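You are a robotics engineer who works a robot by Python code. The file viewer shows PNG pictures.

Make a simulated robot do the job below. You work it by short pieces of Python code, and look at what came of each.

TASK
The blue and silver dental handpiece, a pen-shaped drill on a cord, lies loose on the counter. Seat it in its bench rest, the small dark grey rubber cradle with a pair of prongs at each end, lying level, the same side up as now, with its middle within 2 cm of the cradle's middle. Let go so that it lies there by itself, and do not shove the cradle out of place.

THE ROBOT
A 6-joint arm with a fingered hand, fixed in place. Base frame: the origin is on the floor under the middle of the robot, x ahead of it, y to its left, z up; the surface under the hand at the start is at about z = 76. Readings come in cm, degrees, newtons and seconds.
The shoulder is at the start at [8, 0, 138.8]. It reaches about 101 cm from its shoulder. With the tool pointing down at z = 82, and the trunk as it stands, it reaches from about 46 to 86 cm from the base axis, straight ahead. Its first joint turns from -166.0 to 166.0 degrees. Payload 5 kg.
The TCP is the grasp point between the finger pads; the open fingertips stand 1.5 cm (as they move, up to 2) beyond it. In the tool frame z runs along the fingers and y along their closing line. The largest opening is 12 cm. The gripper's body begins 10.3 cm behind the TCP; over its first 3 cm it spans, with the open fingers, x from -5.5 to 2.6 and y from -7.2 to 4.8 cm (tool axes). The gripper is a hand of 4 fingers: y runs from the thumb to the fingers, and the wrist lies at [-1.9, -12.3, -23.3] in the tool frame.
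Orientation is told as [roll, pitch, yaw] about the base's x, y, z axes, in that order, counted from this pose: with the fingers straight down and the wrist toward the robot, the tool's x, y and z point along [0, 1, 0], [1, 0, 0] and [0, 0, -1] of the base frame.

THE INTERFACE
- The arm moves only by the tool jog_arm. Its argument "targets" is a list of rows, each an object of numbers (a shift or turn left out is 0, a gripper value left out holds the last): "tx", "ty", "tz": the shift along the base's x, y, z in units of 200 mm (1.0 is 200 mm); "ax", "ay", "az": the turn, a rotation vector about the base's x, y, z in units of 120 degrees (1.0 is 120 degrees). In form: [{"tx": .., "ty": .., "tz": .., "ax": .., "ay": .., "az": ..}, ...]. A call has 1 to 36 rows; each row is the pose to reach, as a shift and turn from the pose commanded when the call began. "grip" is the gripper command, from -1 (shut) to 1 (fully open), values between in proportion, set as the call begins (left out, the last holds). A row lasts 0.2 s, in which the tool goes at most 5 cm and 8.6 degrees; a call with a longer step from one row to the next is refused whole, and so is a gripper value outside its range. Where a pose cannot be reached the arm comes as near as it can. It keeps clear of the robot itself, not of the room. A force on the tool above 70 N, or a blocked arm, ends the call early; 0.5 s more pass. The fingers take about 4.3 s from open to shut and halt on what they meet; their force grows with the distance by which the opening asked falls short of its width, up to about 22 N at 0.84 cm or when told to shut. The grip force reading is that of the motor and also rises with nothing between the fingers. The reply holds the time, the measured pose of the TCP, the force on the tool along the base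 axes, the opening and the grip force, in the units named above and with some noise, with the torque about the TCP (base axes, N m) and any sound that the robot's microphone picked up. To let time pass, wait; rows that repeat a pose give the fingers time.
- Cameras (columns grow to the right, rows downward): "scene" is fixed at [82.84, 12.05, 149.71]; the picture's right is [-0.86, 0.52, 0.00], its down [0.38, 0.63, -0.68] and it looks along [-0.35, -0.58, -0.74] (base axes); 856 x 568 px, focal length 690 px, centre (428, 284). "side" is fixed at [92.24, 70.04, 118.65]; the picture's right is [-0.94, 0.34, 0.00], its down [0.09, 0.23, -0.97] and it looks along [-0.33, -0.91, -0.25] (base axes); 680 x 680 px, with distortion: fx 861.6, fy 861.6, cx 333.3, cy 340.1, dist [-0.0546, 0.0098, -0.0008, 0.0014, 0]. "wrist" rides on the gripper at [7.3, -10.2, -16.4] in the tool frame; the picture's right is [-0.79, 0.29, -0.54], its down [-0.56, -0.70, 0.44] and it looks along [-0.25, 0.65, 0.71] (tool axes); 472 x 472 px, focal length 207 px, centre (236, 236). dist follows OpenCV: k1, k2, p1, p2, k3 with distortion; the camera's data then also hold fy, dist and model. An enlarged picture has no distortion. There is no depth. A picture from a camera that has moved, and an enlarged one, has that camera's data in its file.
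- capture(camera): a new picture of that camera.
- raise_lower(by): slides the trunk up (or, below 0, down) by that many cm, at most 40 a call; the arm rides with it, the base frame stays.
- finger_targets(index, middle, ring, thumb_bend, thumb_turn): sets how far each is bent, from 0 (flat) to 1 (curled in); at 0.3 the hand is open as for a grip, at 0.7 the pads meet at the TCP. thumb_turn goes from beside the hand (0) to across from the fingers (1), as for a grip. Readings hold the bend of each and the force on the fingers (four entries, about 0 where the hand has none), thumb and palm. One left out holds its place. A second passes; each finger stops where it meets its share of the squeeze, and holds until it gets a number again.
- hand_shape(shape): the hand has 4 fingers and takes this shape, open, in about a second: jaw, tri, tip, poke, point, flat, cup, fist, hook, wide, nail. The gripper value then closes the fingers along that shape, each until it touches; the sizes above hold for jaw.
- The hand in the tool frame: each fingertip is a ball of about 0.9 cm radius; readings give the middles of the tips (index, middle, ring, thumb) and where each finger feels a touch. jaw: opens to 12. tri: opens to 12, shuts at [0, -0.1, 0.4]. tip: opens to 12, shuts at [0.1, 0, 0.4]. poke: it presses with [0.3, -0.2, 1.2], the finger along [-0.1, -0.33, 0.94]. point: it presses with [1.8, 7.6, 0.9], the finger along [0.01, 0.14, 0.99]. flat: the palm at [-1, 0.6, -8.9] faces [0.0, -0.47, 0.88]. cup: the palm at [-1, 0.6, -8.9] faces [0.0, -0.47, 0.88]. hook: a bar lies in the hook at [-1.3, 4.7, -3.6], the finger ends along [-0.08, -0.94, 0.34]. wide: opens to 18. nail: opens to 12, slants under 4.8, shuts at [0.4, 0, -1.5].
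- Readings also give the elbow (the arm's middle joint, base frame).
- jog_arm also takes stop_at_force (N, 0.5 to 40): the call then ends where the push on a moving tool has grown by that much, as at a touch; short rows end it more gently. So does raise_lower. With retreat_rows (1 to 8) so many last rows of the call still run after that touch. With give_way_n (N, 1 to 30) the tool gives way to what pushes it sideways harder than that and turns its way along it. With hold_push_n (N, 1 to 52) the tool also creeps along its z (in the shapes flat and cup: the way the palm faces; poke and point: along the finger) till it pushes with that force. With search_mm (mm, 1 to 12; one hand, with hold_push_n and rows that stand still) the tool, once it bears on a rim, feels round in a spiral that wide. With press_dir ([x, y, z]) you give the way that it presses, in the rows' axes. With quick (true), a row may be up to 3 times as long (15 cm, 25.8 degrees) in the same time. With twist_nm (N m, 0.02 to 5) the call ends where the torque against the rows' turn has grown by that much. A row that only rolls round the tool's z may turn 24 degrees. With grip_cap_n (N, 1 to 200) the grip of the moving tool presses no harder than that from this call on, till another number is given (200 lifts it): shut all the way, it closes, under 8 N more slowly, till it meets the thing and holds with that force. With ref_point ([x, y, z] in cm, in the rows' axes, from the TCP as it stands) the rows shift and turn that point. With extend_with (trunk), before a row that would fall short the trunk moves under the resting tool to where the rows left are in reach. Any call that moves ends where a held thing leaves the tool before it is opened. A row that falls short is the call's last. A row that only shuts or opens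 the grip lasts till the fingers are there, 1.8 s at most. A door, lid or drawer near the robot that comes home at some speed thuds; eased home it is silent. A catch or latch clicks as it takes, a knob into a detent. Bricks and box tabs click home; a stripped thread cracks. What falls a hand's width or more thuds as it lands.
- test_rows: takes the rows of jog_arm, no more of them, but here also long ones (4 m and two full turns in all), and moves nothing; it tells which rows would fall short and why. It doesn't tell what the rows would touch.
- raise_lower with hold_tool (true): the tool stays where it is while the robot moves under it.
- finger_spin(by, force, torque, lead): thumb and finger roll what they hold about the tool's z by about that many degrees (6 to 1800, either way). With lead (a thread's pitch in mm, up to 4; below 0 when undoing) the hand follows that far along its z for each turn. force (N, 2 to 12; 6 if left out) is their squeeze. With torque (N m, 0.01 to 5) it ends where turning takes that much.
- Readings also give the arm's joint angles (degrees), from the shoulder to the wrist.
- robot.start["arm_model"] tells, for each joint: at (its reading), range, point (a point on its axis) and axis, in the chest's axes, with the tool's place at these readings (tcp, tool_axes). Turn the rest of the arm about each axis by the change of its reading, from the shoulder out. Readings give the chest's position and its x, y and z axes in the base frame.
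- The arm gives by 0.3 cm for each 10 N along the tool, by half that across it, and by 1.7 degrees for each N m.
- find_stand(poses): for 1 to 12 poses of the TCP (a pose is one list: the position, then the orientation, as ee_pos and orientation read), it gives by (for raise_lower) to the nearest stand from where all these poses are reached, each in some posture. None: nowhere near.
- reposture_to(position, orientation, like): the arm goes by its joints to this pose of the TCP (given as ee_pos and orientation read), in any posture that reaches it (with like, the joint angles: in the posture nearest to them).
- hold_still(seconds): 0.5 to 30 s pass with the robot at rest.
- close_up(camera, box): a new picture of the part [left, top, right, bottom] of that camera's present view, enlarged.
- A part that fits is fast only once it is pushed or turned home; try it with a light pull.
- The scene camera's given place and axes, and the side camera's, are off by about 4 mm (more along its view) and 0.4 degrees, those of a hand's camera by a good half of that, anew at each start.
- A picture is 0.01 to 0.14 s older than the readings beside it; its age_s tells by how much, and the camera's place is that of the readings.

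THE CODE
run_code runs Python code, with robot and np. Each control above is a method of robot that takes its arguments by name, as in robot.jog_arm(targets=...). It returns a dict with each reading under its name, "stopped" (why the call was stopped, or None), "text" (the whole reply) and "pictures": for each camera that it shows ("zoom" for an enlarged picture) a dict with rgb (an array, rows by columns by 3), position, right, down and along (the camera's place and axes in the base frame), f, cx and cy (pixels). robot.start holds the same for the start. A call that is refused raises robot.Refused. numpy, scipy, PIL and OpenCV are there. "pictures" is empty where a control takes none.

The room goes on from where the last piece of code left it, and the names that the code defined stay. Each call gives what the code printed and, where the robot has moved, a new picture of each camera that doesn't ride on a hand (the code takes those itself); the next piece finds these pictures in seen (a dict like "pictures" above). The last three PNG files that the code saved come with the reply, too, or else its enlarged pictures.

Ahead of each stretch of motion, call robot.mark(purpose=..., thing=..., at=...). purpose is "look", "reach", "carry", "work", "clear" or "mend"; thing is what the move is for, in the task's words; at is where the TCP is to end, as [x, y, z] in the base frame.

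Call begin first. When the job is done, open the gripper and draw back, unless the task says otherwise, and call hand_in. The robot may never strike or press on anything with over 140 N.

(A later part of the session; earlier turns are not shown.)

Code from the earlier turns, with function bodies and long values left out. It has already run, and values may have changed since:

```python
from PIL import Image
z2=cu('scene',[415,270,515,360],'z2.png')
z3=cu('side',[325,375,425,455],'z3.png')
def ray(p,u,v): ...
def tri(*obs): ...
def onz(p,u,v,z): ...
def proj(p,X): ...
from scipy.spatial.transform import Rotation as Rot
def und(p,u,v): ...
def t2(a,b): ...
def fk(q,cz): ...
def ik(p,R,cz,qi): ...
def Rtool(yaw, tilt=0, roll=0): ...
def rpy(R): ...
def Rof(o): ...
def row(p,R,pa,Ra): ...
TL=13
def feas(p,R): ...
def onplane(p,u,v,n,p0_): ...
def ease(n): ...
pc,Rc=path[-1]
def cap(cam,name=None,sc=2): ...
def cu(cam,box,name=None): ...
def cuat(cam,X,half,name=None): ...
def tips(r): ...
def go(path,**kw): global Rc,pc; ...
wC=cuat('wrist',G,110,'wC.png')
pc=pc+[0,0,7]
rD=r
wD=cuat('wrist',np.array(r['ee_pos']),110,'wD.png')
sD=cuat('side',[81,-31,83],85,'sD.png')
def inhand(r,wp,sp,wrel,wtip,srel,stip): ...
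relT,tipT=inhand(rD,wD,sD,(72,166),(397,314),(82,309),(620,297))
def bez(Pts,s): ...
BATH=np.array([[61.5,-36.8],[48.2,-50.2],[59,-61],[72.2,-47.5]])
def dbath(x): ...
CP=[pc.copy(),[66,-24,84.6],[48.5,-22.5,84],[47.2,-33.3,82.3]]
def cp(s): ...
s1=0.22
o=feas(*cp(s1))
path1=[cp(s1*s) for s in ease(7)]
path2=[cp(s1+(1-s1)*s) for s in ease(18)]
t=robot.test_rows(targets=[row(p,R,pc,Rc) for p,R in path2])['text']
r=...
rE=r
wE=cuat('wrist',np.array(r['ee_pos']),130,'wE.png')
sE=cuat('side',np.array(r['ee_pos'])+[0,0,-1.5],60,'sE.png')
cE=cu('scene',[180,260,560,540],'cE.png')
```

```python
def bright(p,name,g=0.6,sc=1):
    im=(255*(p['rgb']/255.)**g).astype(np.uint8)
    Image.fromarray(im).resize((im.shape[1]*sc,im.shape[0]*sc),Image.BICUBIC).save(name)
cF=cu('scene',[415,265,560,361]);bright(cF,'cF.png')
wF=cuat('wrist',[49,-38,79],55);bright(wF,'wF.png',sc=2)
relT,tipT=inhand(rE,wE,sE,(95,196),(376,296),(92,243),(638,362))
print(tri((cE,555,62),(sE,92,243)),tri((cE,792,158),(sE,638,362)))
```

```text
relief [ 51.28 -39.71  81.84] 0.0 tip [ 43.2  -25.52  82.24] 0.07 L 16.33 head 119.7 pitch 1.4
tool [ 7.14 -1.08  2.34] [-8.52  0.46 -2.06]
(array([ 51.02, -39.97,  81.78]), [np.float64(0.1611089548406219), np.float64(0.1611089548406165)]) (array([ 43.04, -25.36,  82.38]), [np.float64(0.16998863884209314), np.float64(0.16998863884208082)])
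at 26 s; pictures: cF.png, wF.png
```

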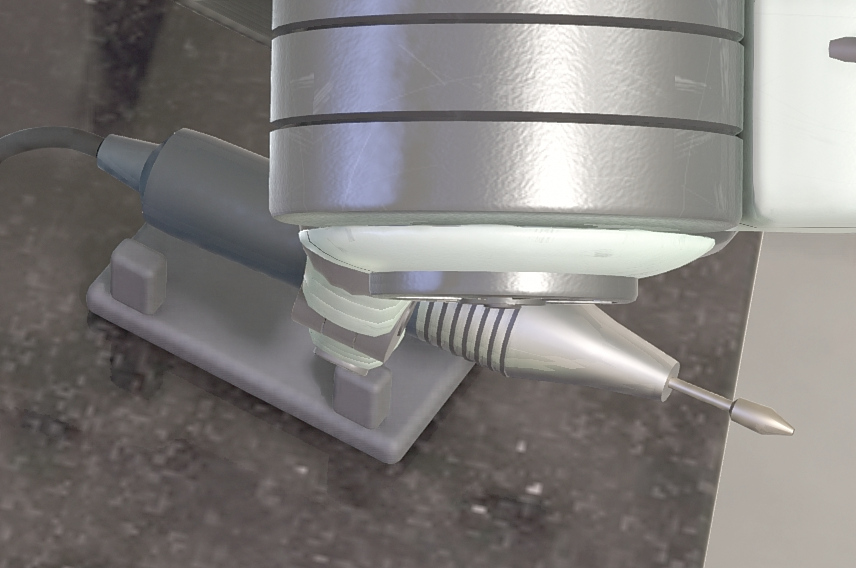

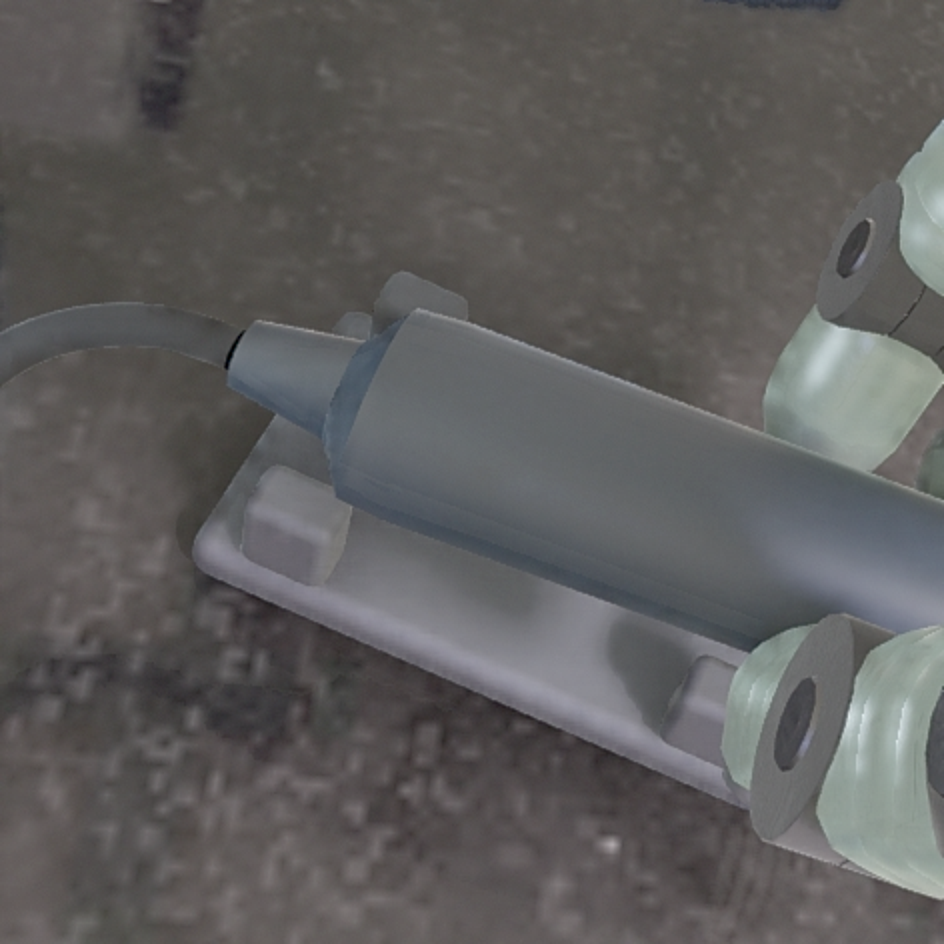

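```python
def avg(n=12):
    F=[];M=[];E=[];O=[];FF=[]
    for i in range(n):
        r=robot.capture(camera='wrist')
        if 'ft_force' not in r: print(r.keys());return
        F.append(r['ft_force']);M.append(r['torque']);E.append(r['ee_pos']);O.append(r['orientation']);FF.append(r['finger forces'])
    print('F',np.mean(F,0),np.std(F,0),'M',np.mean(M,0),np.std(M,0),'p',np.mean(E,0),np.mean(O,0),np.mean(FF,0),r['t'])
avg()
a,e=tri((cF,103,151),(sE,92,243));b,e2=tri((cF,794,432),(sE,638,362));n_,e3=tri((cF,671,381),(sE,540,340))
print(a,b,n_,e,e2,e3,np.linalg.norm(b-a))
d=(b-a)/np.linalg.norm(b-a);print(np.degrees(np.arctan2(d[1],d[0])),np.degrees(np.arcsin(d[2])))
PR=np.array([tri((z2,*u),(z3,*v))[0] for u,v in [((346,140),(252,257)),((261,238),(143,294)),((583,256),(463,322)),((501,360),(353,362))]])
print('prongs in sE',[proj(sE,x) for x in PR]);print('in cF',[proj(cF,x) for x in PR]);print('in wF',[2*proj(wF,x) for x in PR],2*proj(wF,a))
print('prong wrist+side',tri((wF,293/2,503/2),(z3,143,294)),'relief',tri((wF,238/2,351/2),(sE,92,243)))
print('plate edge heading (scene)',[np.degrees(np.arctan2(*(onz(z2,*v,76.4)-onz(z2,*u,76.4))[1::-1])) for u,v in [((215,305),(525,461)),((380,192),(550,275))]])
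print('plate edge heading (wrist)',np.degrees(np.arctan2(*(onz(wF,745/2,809/2,76.3)-onz(wF,210/2,575/2,76.3))[1::-1])))
T=tips(rE);print(T,[proj(sE,t) for t in T],[proj(cF,t) for t in T])
print('plate top',tri((z2,511,426),(z3,364,436)),tri((z2,272,304),(z3,155,367)))
```

```text
dict_keys(['stopped', 'text', 'taken', 'pictures'])
[ 51.01 -39.99  81.77] [ 43.06 -25.33  82.4 ] [ 44.37 -27.81  82.29] [np.float64(0.1549940439470017), np.float64(0.15499404394701122)] [np.float64(0.17093574994926433), np.float64(0.17093574994924862)] [np.float64(0.15955825560194647), np.float64(0.15955825560197437)] 16.698064683713795
118.47245447375954 2.162951684997976
prongs in sE [array([220.8 , 337.11]), array([129.86, 368.06]), array([396.8 , 390.96]), array([305.52, 424.28])]
in cF [array([213.29, 163.11]), array([134.01, 254.68]), array([434.59, 271.78]), array([357.6 , 369.15])]
in wF [array([433.85, 278.07]), array([311.56, 475.08]), array([827.66, 456.44]), array([746.02, 669.92])] [249.02 332.61]
prong wrist+side (array([ 50.7 , -39.15,  78.58]), [np.float64(0.10112194358782292), np.float64(0.10112194358784073)]) relief (array([ 51.24, -39.86,  81.79]), [np.float64(0.012082908690291745), np.float64(0.0120829086902891)])
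plate edge heading (scene) [np.float64(115.78392939548965), np.float64(115.53450308519709)]
plate edge heading (wrist) 115.07672996525696
[[ 46.1  -35.03  82.13]
 [ 45.14 -33.27  81.7 ]
 [ 45.64 -28.46  89.09]
 [ 49.04 -32.52  82.01]] [array([355.3 , 263.89]), array([420.22, 297.22]), array([492.06,  55.39]), array([284.37, 311.22])] [array([403.69, 200.64]), array([484.11, 248.25]), array([629.52, 173.63]), array([355.75, 332.59])]
plate top (array([ 47.96, -33.17,  77.19]), [np.float64(0.09531487220085308), np.float64(0.095314872200845)]) (array([ 50.45, -38.64,  77.13]), [np.float64(0.05650397854653139), np.float64(0.056503978546528014)])
at 26 s; pictures: none, as the robot has not moved
```

```python
CC=PR.mean(0);HC=115.2
dC=np.array([np.cos(np.radians(HC)),np.sin(np.radians(HC)),0])
def correction(a,b,z,sM=7.57,off=np.array([0.2,0.15,-0.05])):
    d=(b-a)/np.linalg.norm(b-a);M=a+sM*d
    ax=np.cross(d,dC);rv=ax/np.linalg.norm(ax)*np.arcsin(np.linalg.norm(ax))
    sh=np.r_[CC[:2],z]-M
    print('M',M,'shift',sh,'along',round(sh@dC,2),'across',round(sh@np.cross(dC,[0,0,1]),2),'rot',np.degrees(rv))
    return M+off,sh,rv
M,sh,rv=correction(a,b,80.2)
def corrpath(M,sh,rv,ss,fxy=lambda s:s,fz=lambda s:s):
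    out=[]
    for s in ss:
        Rs_=Rot.from_rotvec(rv*fxy(s)).as_matrix()
        out.append((M+sh*[fxy(s),fxy(s),fz(s)]+Rs_@(pc-M),Rs_@Rc))
    return out
path3=corrpath(M,sh,rv,ease(10),lambda s:1-(1-s)**1.4,lambda s:s**1.8)
t=robot.test_rows(targets=[row(p,R,pc,Rc) for p,R in path3])['text'];print(t)
assert 'every row is in reach' in t
r=go(path3,stop_at_force=4);print(r['text']);rG=r
cG=cu('scene',[400,260,545,356]);bright(cG,'cG.png')
sG=cu('side',[318,355,438,475]);bright(sG,'sG.png',0.7)
wG=cuat('wrist',[49,-39,79],70);bright(wG,'wG.png',sc=2)
```

```text
M [ 47.41 -33.35  82.05] shift [ 0.18 -4.01 -1.85] along -3.7 across -1.54 rot [-1.96 -0.92 -3.27]
every row is in reach
fingertips at the last pose, as now bent (base frame): [[46.2, -39.0, 80.3], [45.3, -37.0, 79.8], [45.9, -32.0, 87.0], [49.3, -36.6, 80.2]]
t: 28.7
ee_pos: [47.33, -37.25, 80.46]
orientation: [16.7, 0.1, -158.9]
ft_force: [0.1, 2.5, -1.3]
torque: [0.02, -0.03, 0.16]
finger_gap: 1.84
grasp_force: 15.1
shape: tri
bend: [0.64, 0.64, 1.0, 0.63, 1.0]
finger forces: [6.7, 7.4, 0.0, 0.0, 15.1, 0.0]
fingertips: [[1.01, 1.72, 0.5], [-1.04, 1.87, 0.42], [-3.26, -0.51, -7.79], [-0.06, -1.99, 0.32]]
touch: [[1.07, 0.96, 0.45], [-1.22, 1.2, 0.4], -, [0.01, -1.36, 0.44]]
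joint angles: [27.4, 23.1, 0.0, 72.5, -39.1, -107.5, 128.9]
elbow: [25.34, -8.76, 102.67]
joints allow a turn about the tool's z of: [30.0, -280.0]
trunk travel left (down, up): [-66.7, 17.3]
chest position: [-0.04, -0.07, 138.77]
chest axes: [[1.0, 0.0001, -0.0001], [-0.0001, 1.0, -0.0002], [0.0001, 0.0002, 1.0]]
at 29 s; pictures: scene, side, cG.png, sG.png, wG.png
```

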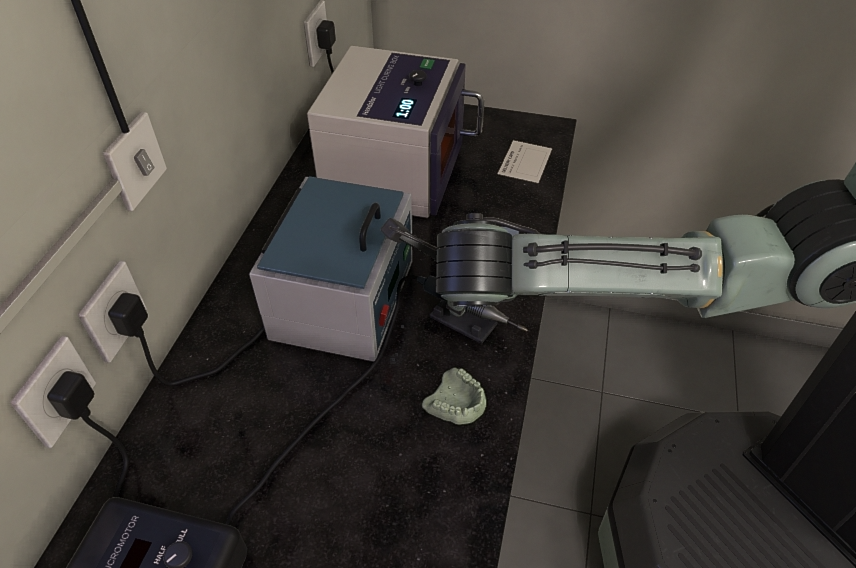

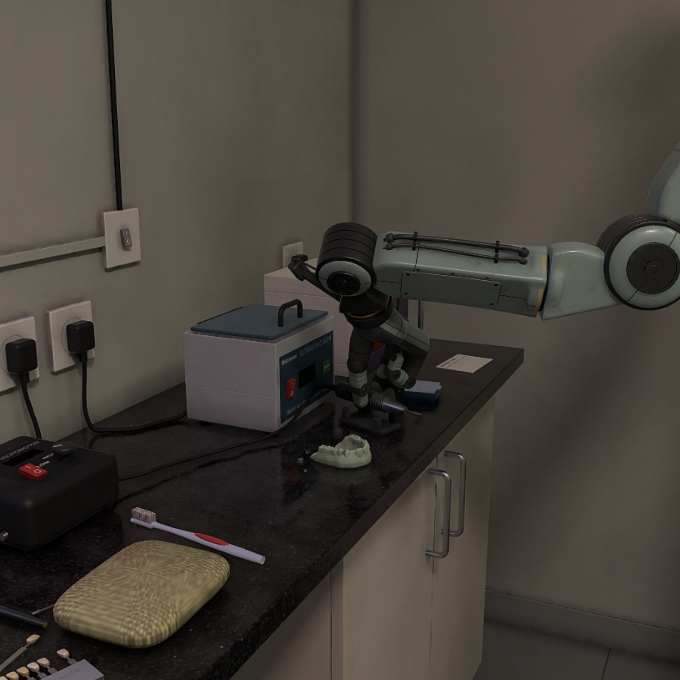

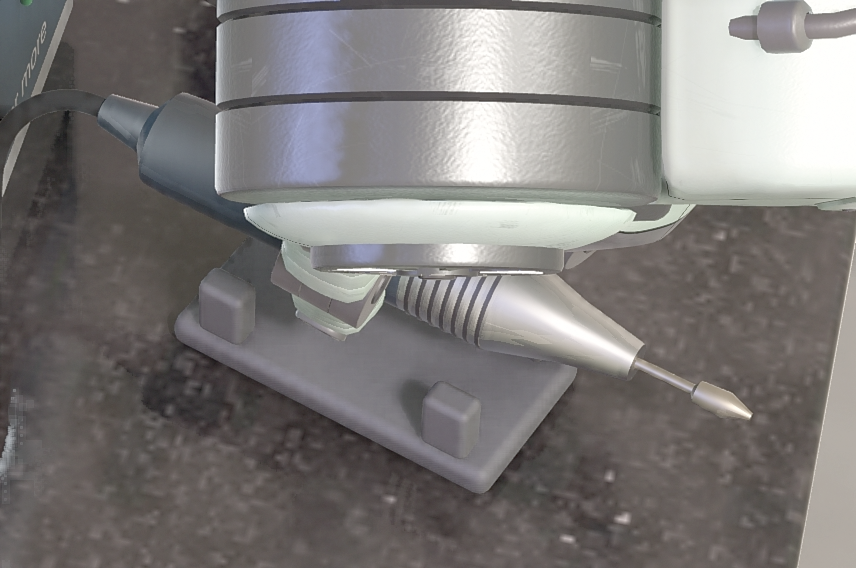

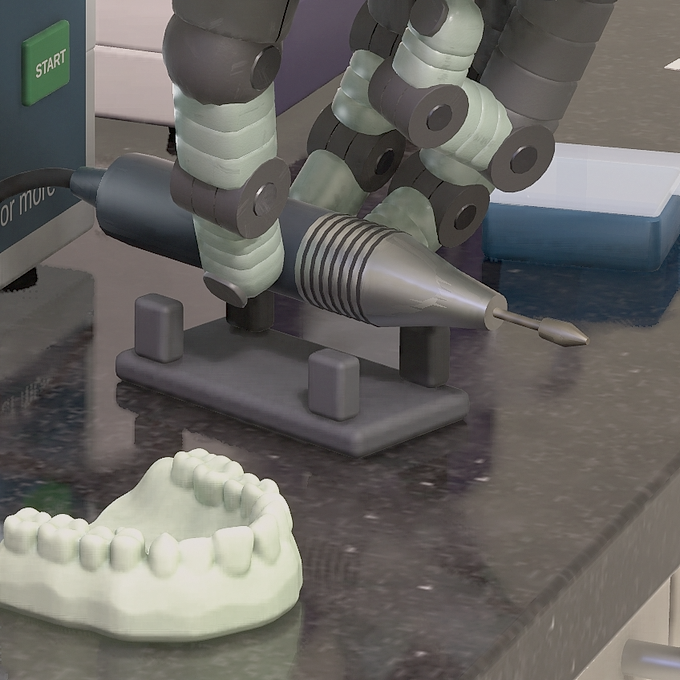

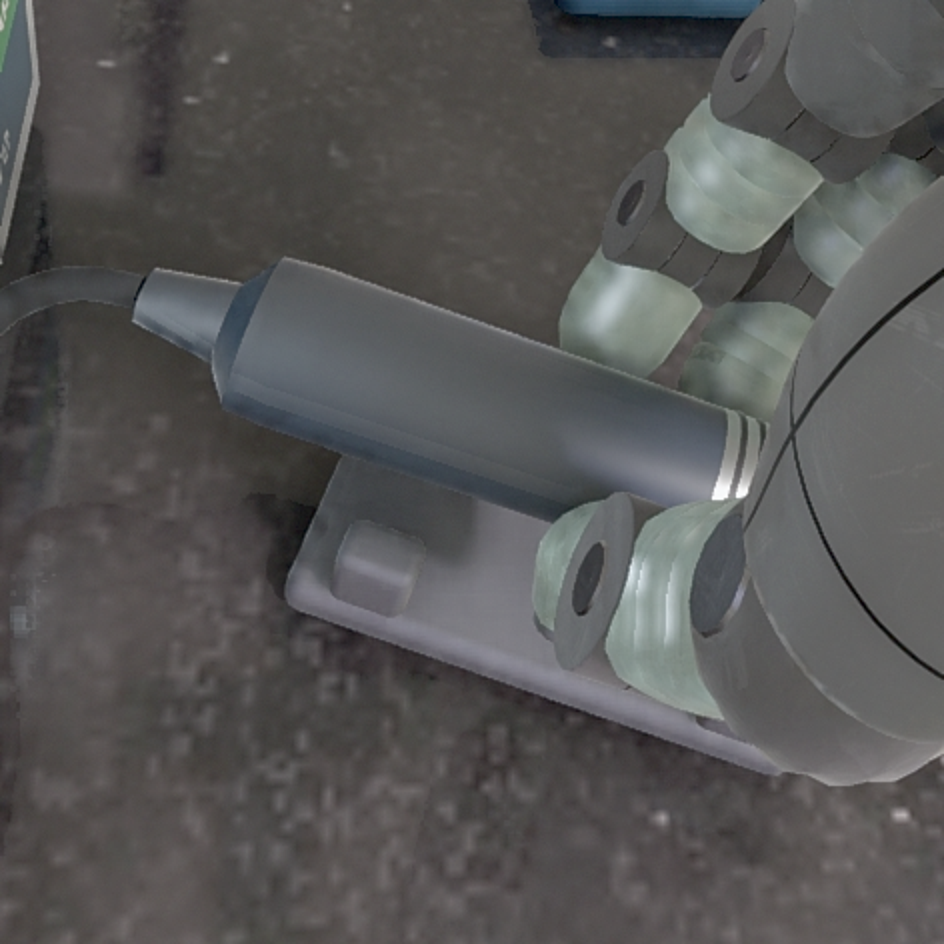

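```python
r=robot.hold_still(seconds=1.0);print(r['text'])
a,e=tri((cG,104,111),(sG,75,180));b,e2=tri((cG,751,416),(sG,586,341))
d=(b-a)/np.linalg.norm(b-a);print(a,b,e,e2,np.linalg.norm(b-a),np.degrees(np.arctan2(d[1],d[0])),np.degrees(np.arcsin(d[2])))
M,sh,rv=correction(a,b,78.2)
c1=cu('scene',[200,250,520,540]);bright(c1,'c1.png',0.7)
c2=cu('side',[240,350,360,470]);bright(c2,'c2.png',0.7)
c3=cu('side',[90,370,300,540]);bright(c3,'c3.png',0.7)
```

```text
t: 29.7
ee_pos: [47.34, -37.27, 80.45]
orientation: [16.7, 0.1, -158.9]
ft_force: [0.3, 2.7, -1.3]
mean force: [0.02, 3.12, -1.7]
torque: [0.02, -0.01, 0.16]
finger_gap: 1.85
grasp_force: 15.0
shape: tri
bend: [0.65, 0.64, 1.0, 0.63, 1.0]
finger forces: [7.2, 7.2, 0.0, 0.1, 15.7, 0.0]
fingertips: [[1.11, 1.6, 0.42], [-1.04, 1.87, 0.42], [-3.26, -0.51, -7.79], [-0.06, -1.99, 0.32]]
touch: [[1.11, 1.03, 0.47], [-1.18, 1.22, 0.33], -, [0.02, -1.34, 0.4]]
joint angles: [27.4, 23.1, 0.0, 72.5, -39.1, -107.4, 128.9]
elbow: [25.34, -8.76, 102.67]
trunk travel left (down, up): [-66.7, 17.3]
chest position: [-0.03, -0.08, 138.77]
chest axes: [[1.0, 0.0, -0.0002], [0.0, 1.0, -0.0001], [0.0002, 0.0001, 1.0]]
[ 51.   -43.87  80.49] [ 43.34 -29.12  80.04] [np.float64(0.13295208978102466), np.float64(0.13295208978101616)] [np.float64(0.17166206480720375), np.float64(0.17166206480721116)] 16.63243472167337 117.42688757223375 -1.539860582900057
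M [ 47.52 -37.16  80.28] shift [ 0.07 -0.2  -2.08] along -0.21 across -0.02 rot [ 1.39  0.66 -2.23]
at 30 s; pictures: scene, side, c1.png, c2.png, c3.png
```

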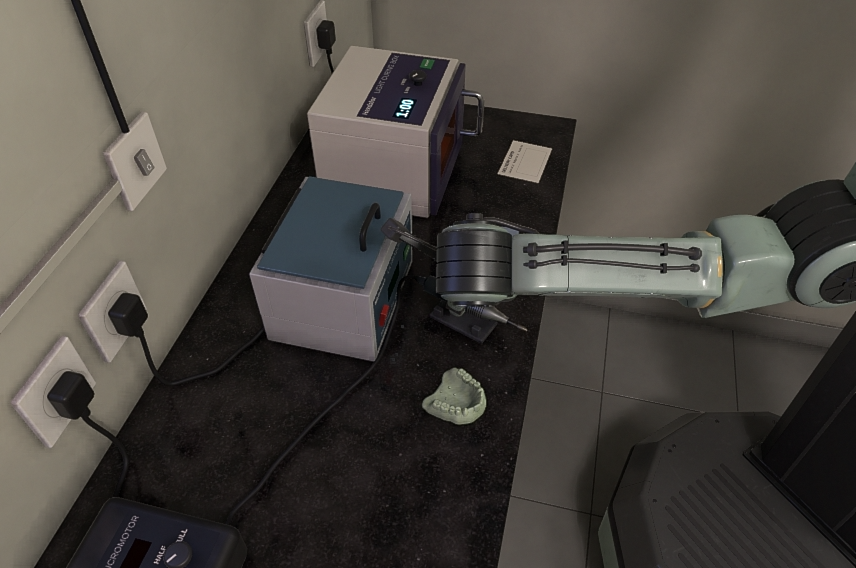

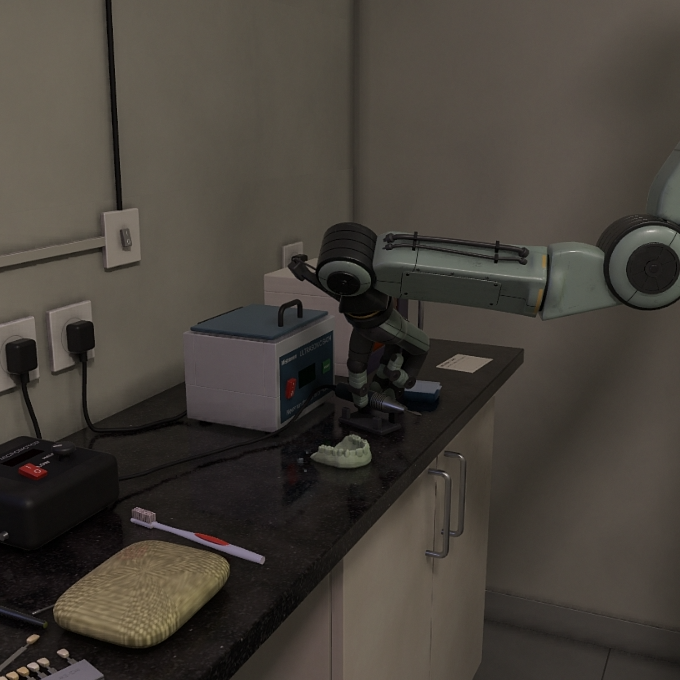

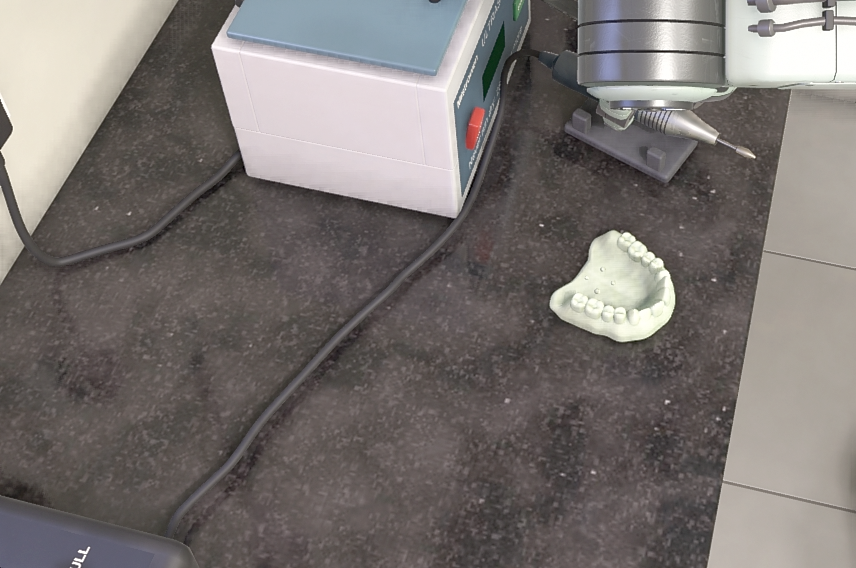

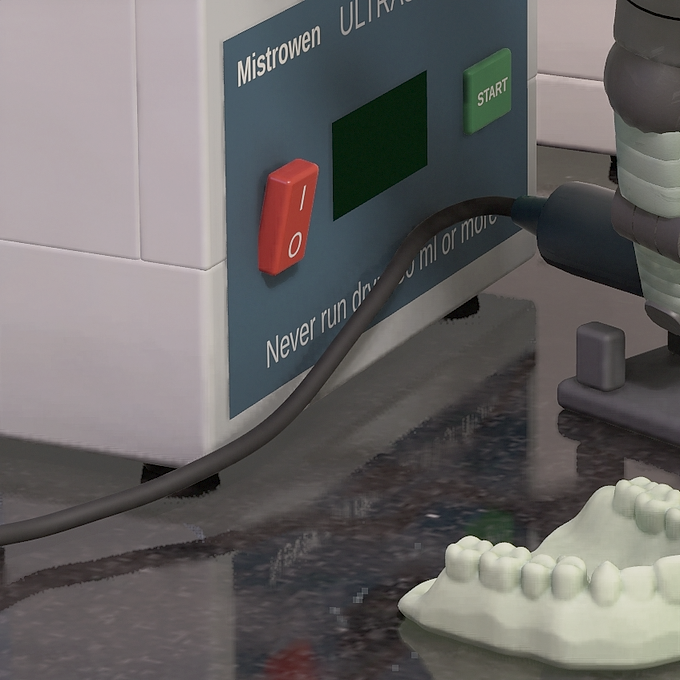

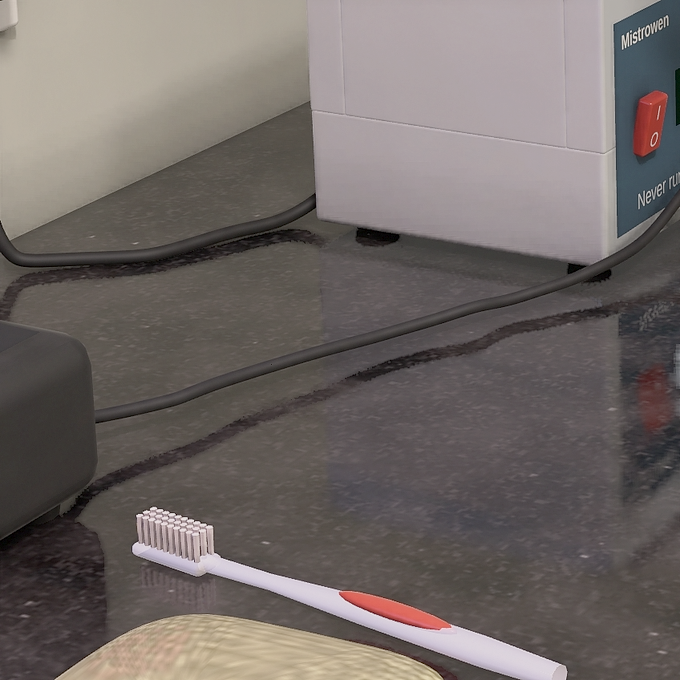

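```python
sh2=np.array([0.04,-0.1,-2.08]);rv2=rv*[0.9,0.9,0.75]
path4=corrpath(M,sh2,rv2,np.linspace(0,1,11)[1:],lambda s:min(1,s*2.8),lambda s:s)
r=go(path4+[path4[-1]]*3,stop_at_force=3);print(r['text']);rH=r
cH=cu('scene',[400,260,545,356]);bright(cH,'cH.png')
sH=cu('side',[318,355,438,475]);bright(sH,'sH.png',0.7)
wH=cuat('wrist',[49,-39,78],75);bright(wH,'wH.png',sc=2)
```

```text
t: 32.5
ee_pos: [47.54, -37.31, 78.7]
orientation: [15.3, 0.1, -160.5]
ft_force: [1.3, 1.2, -1.0]
mean force: [-0.11, 3.09, 2.09]
torque: [-0.02, 0.0, 0.14]
finger_gap: 1.86
grasp_force: 15.3
shape: tri
bend: [0.65, 0.64, 1.0, 0.63, 1.0]
finger forces: [7.9, 6.8, 0.0, 0.0, 15.7, 0.1]
fingertips: [[1.11, 1.6, 0.42], [-1.09, 1.8, 0.35], [-3.26, -0.51, -7.79], [-0.05, -2.04, 0.32]]
touch: [[0.99, 0.96, 0.46], [-1.19, 1.29, 0.46], -, [0.09, -1.35, 0.47]]
joint angles: [27.9, 24.9, 0.0, 66.8, -37.5, -105.9, 131.7]
elbow: [26.47, -9.59, 103.36]
joints allow a turn about the tool's z of: [40.0, -290.0]
trunk travel left (down, up): [-66.7, 17.3]
chest position: [-0.05, -0.07, 138.77]
chest axes: [[1.0, 0.0, 0.0], [0.0, 1.0, -0.0001], [0.0, 0.0001, 1.0]]
stopped in row 12: the force on the tool changed by as much as was asked; the commanded pose now lies on the row's line, as far along as the tool got
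at 33 s; pictures: scene, side, cH.png, sH.png, wH.png
```

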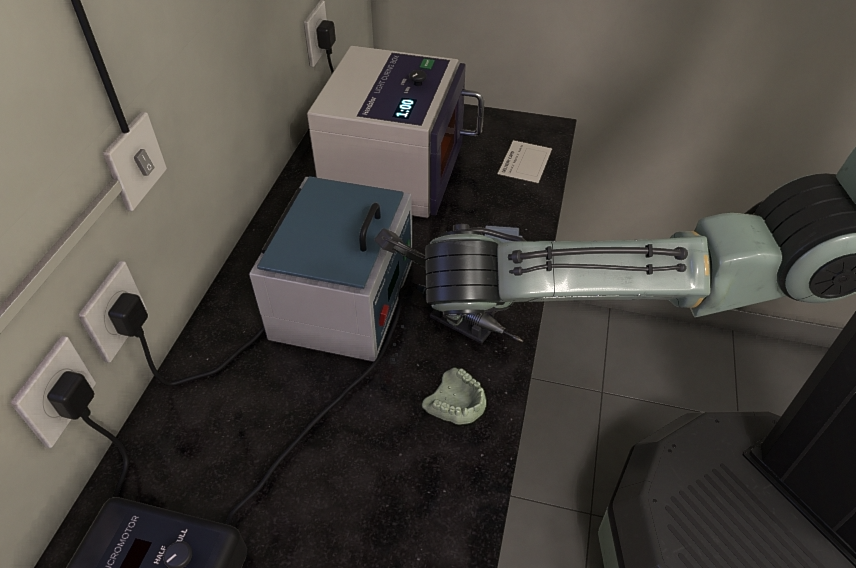

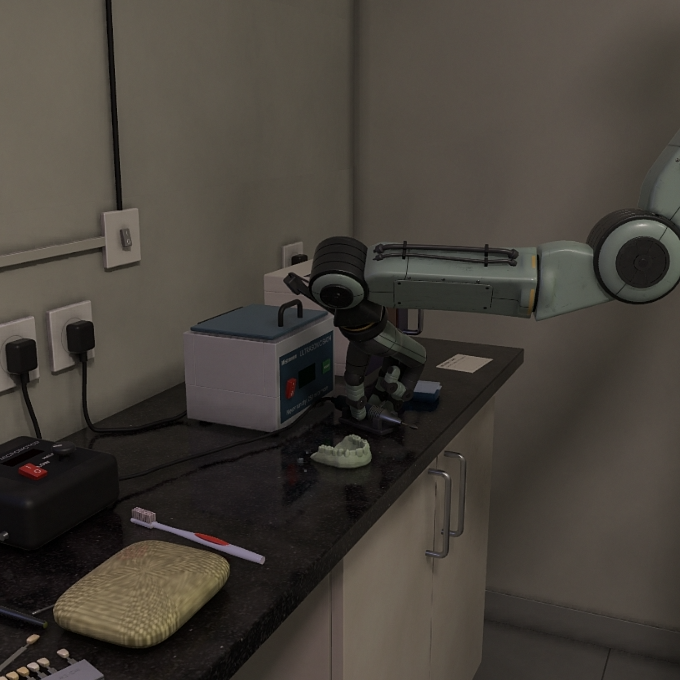

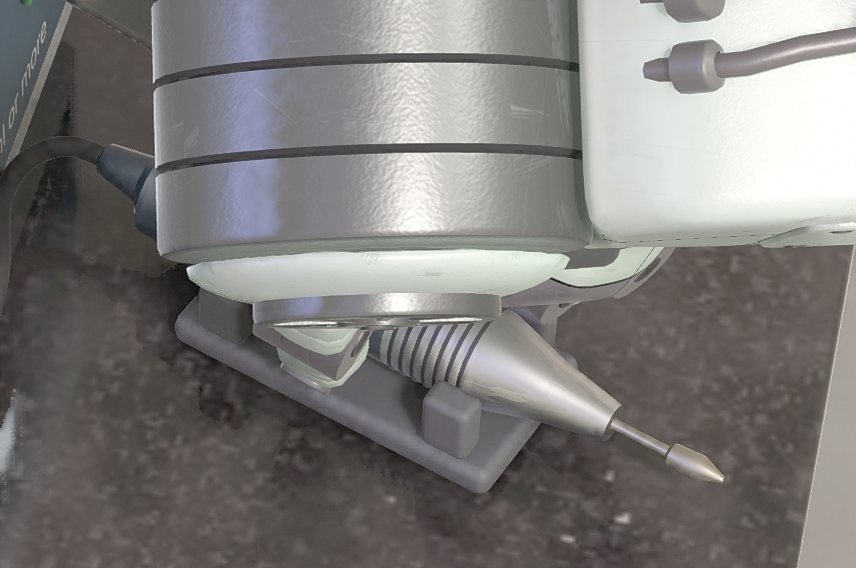

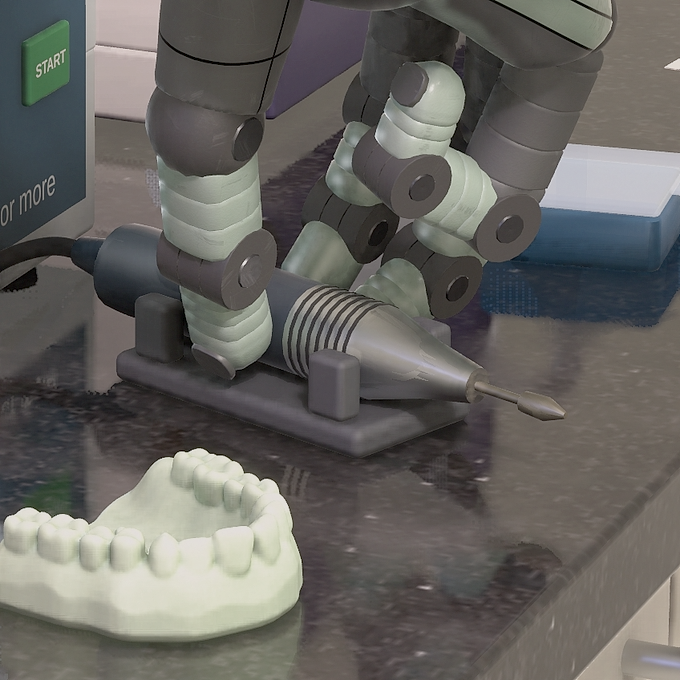

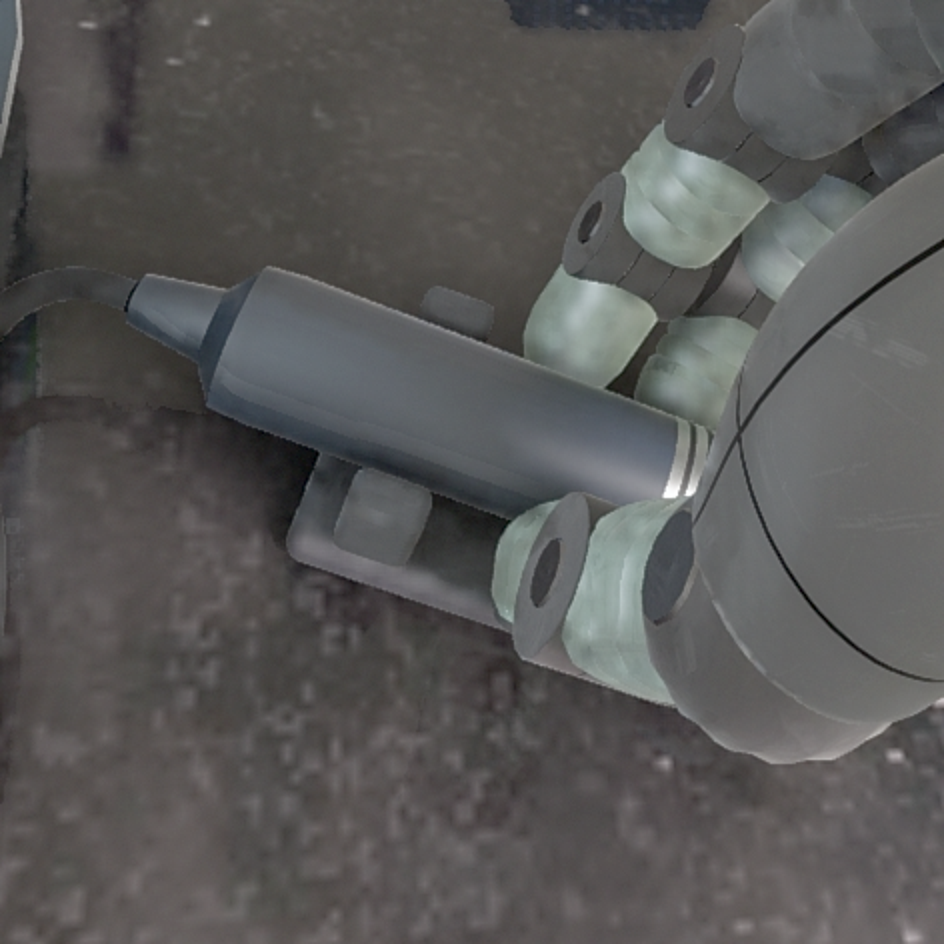

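```python
def meas(cp_,sp_,cr,ct,sr,st,z=78.2):
    a,e=tri((cp_,*cr),(sp_,*sr));b,e2=tri((cp_,*ct),(sp_,*st))
    d=(b-a)/np.linalg.norm(b-a);print(a,b,round(e[0],2),round(e2[0],2),'L',np.linalg.norm(b-a).round(2),'head',np.degrees(np.arctan2(d[1],d[0])).round(1),'pitch',np.degrees(np.arcsin(d[2])).round(1))
    return (a,b)+correction(a,b,z)
a,b,M,sh,rv=meas(cH,sH,(103,158),(724,480),(76,251),(565,415))
r=robot.hold_still(seconds=1.0);print(r['text']);print(tips(r))
print([proj(sH,x) for x in PR])
```

```text
[ 50.83 -44.26  78.4 ] [ 43.91 -29.01  78.27] 0.14 0.16 L 16.75 head 114.4 pitch -0.4
M [ 47.7  -37.37  78.34] shift [-0.12  0.01 -0.14] along 0.06 across -0.1 rot [0.41 0.19 0.8 ]
t: 33.5
ee_pos: [47.54, -37.31, 78.69]
orientation: [15.2, 0.0, -160.6]
ft_force: [0.5, 2.2, -0.6]
mean force: [0.26, 2.04, -0.32]
torque: [0.04, 0.0, 0.14]
finger_gap: 1.85
grasp_force: 15.2
shape: tri
bend: [0.65, 0.64, 1.0, 0.63, 1.0]
finger forces: [7.1, 6.7, 0.0, 0.0, 14.8, 0.0]
fingertips: [[1.11, 1.6, 0.42], [-1.16, 1.87, 0.42], [-3.26, -0.51, -7.79], [0.03, -2.07, 0.47]]
touch: [[1.08, 1.01, 0.48], [-1.2, 1.26, 0.38], -, [0.07, -1.43, 0.44]]
joint angles: [27.9, 24.9, 0.0, 66.8, -37.5, -106.0, 131.7]
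elbow: [26.47, -9.59, 103.36]
trunk travel left (down, up): [-66.7, 17.3]
chest position: [-0.04, -0.08, 138.77]
chest axes: [[1.0, 0.0, -0.0001], [0.0, 1.0, -0.0001], [0.0001, 0.0001, 1.0]]
[[ 46.42 -38.96  78.58]
 [ 45.44 -36.98  77.98]
 [ 46.3  -32.25  85.35]
 [ 49.54 -36.77  78.24]]
[array([254.59, 269.37]), array([163.71, 300.3 ]), array([430.47, 323.18]), array([339.25, 356.48])]
at 34 s; pictures: scene, side
```

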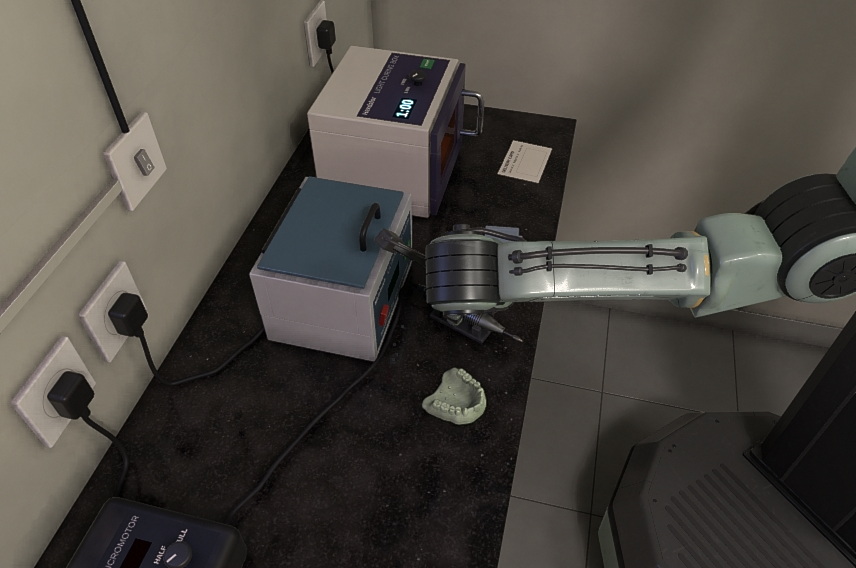

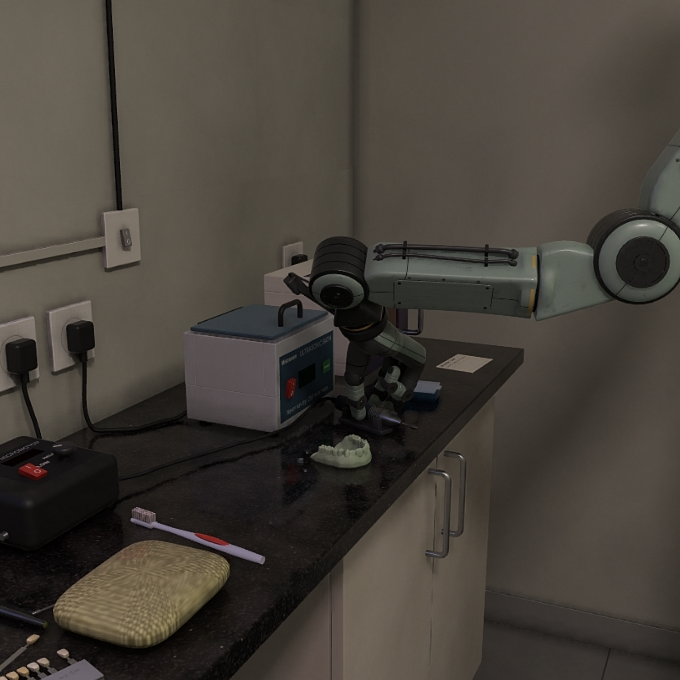

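```python
robot.mark(purpose='clear',thing='dental handpiece',at=[47.5,-37.3,78.7])
r=robot.jog_arm(targets=[{'tx':0}]*6,grip_cap_n=2);print(r['text']);rI=r
cI=cu('scene',[400,260,545,356]);bright(cI,'cI.png')
sI=cu('side',[318,355,438,475]);bright(sI,'sI.png',0.7)
wI=cuat('wrist',[49,-39,78],75);bright(wI,'wI.png',sc=2)
```

```text
t: 35.2
ee_pos: [47.51, -37.32, 78.73]
orientation: [15.2, -0.1, -160.6]
ft_force: [-0.3, 1.9, 0.7]
mean force: [0.03, 2.16, -0.09]
torque: [0.01, 0.0, 0.01]
finger_gap: 2.04
grasp_force: 1.6
shape: tri
bend: [0.64, 0.63, 0.98, 0.63, 1.0]
finger forces: [1.4, 2.4, 0.1, 0.0, 3.2, 0.0]
fingertips: [[1.28, 1.62, 0.52], [-1.19, 1.87, 0.4], [-3.28, -0.65, -7.1], [0.01, -2.18, 0.41]]
touch: [[1.09, 1.02, 0.48], [-1.4, 1.37, 0.75], -, [0.07, -1.39, 0.36]]
joint angles: [27.9, 25.0, 0.0, 66.7, -37.4, -106.1, 131.9]
elbow: [26.47, -9.59, 103.36]
joints allow a turn about the tool's z of: [40.0, -290.0]
trunk travel left (down, up): [-66.7, 17.3]
chest position: [-0.05, -0.08, 138.77]
chest axes: [[1.0, 0.0, 0.0], [0.0, 1.0, -0.0001], [0.0, 0.0001, 1.0]]
at 35 s; pictures: scene, side, cI.png, sI.png, wI.png
```

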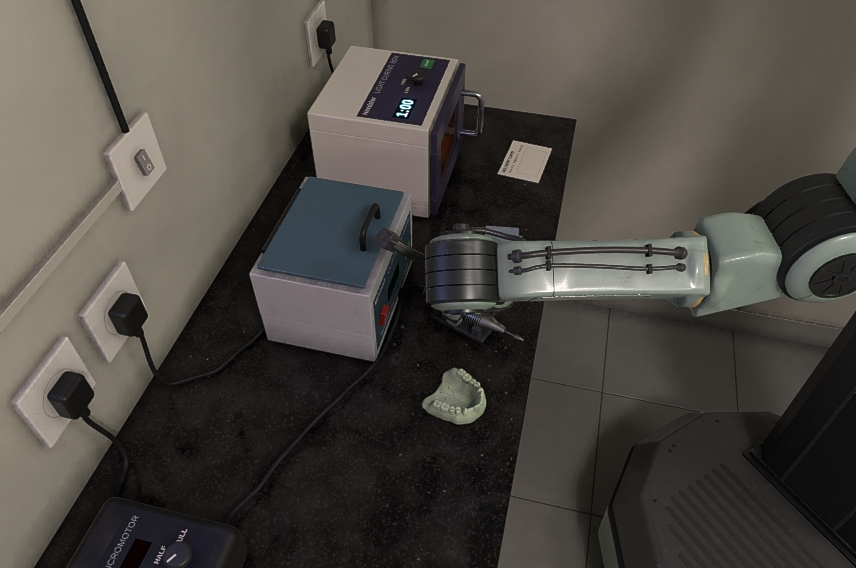

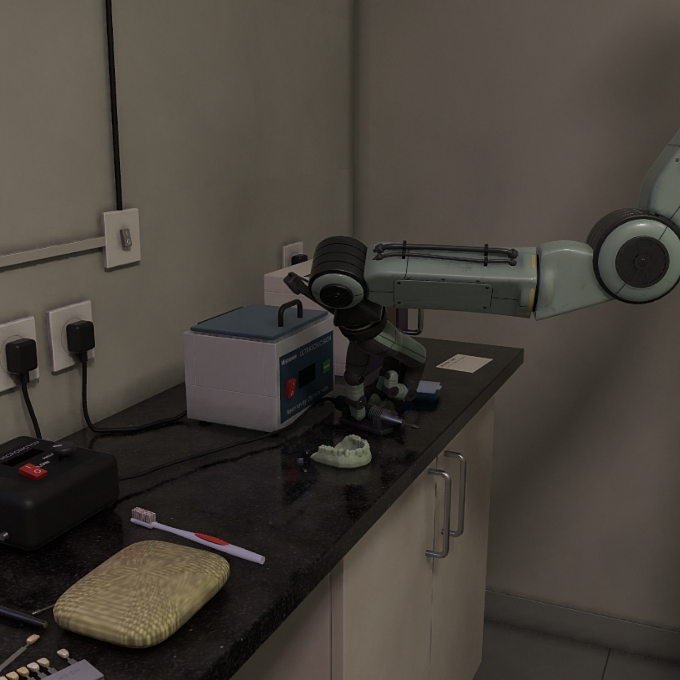

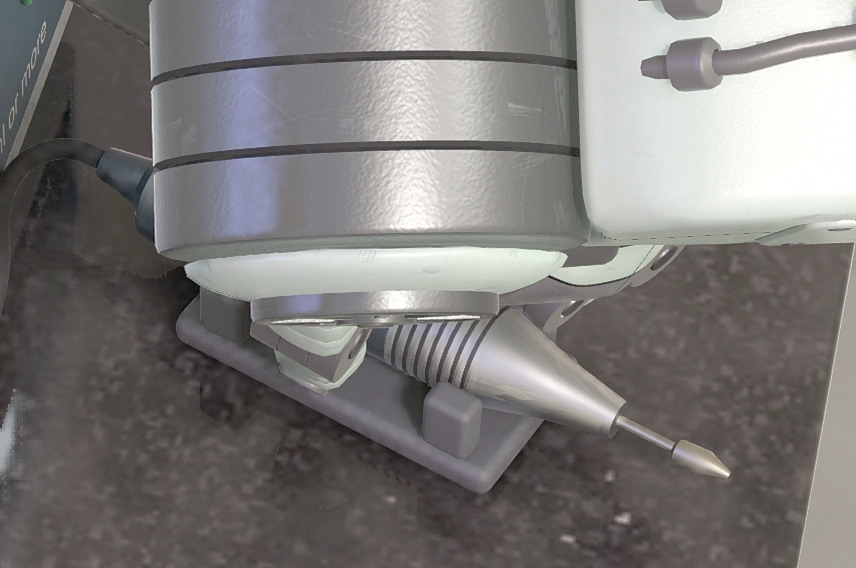

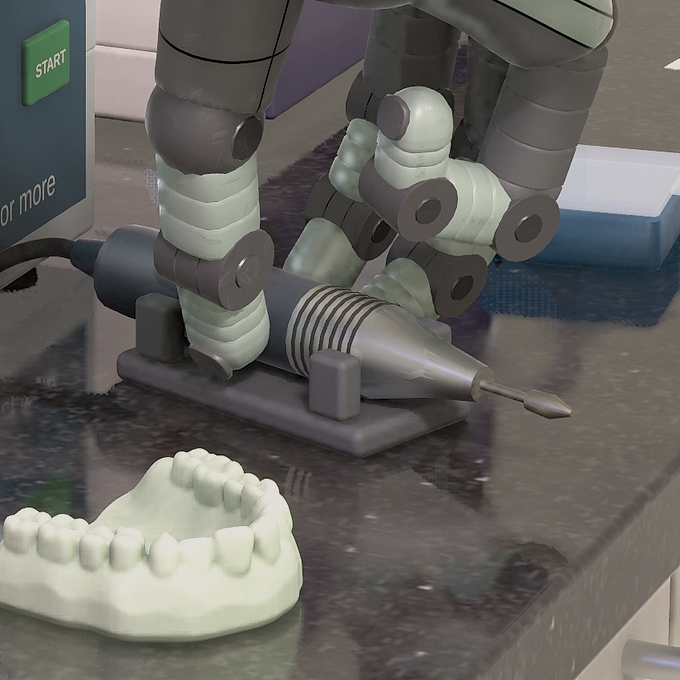

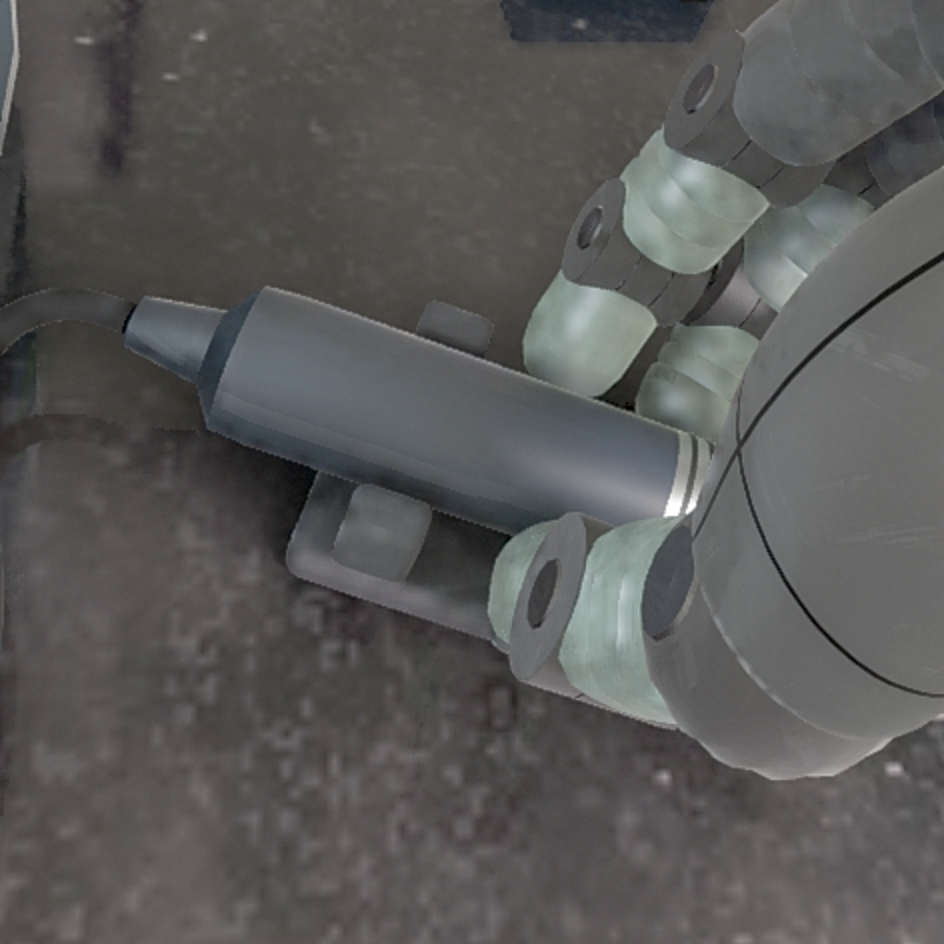

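```python
r=robot.jog_arm(targets=[{'tz':0.04/20},{'tz':0.08/20},{'tz':0.12/20},{'tz':0.16/20},{'tz':0.2/20}],grip=-0.38);print(r['text']);rJ=r
cJ=cu('scene',[400,260,545,356]);bright(cJ,'cJ.png')
sJ=cu('side',[318,355,438,475]);bright(sJ,'sJ.png',0.7)
wJ=cuat('wrist',[49,-39,78],75);bright(wJ,'wJ.png',sc=2)
```

```text
t: 37.5
ee_pos: [47.4, -37.29, 78.82]
orientation: [15.2, -0.1, -160.6]
ft_force: [0.0, 0.3, -0.4]
torque: [0.0, 0.0, -0.02]
finger_gap: 3.57
grasp_force: 0.1
shape: tri
bend: [0.57, 0.58, 0.95, 0.58, 1.0]
finger forces: [0.0, 0.1, 0.0, 0.1, 0.1, 0.1]
fingertips: [[1.27, 2.7, 0.49], [-1.28, 2.87, 0.48], [-3.32, -0.71, -6.53], [0.02, -2.91, 0.4]]
joint angles: [28.0, 24.9, 0.0, 67.1, -37.5, -106.3, 131.7]
elbow: [26.13, -9.86, 103.5]
joints allow a turn about the tool's z of: [40.0, -290.0]
trunk travel left (down, up): [-66.7, 17.3]
chest position: [-0.04, -0.1, 138.77]
chest axes: [[1.0, 0.0, 0.0], [0.0, 1.0, 0.0001], [0.0, -0.0001, 1.0]]
at 38 s; pictures: scene, side, cJ.png, sJ.png, wJ.png
```

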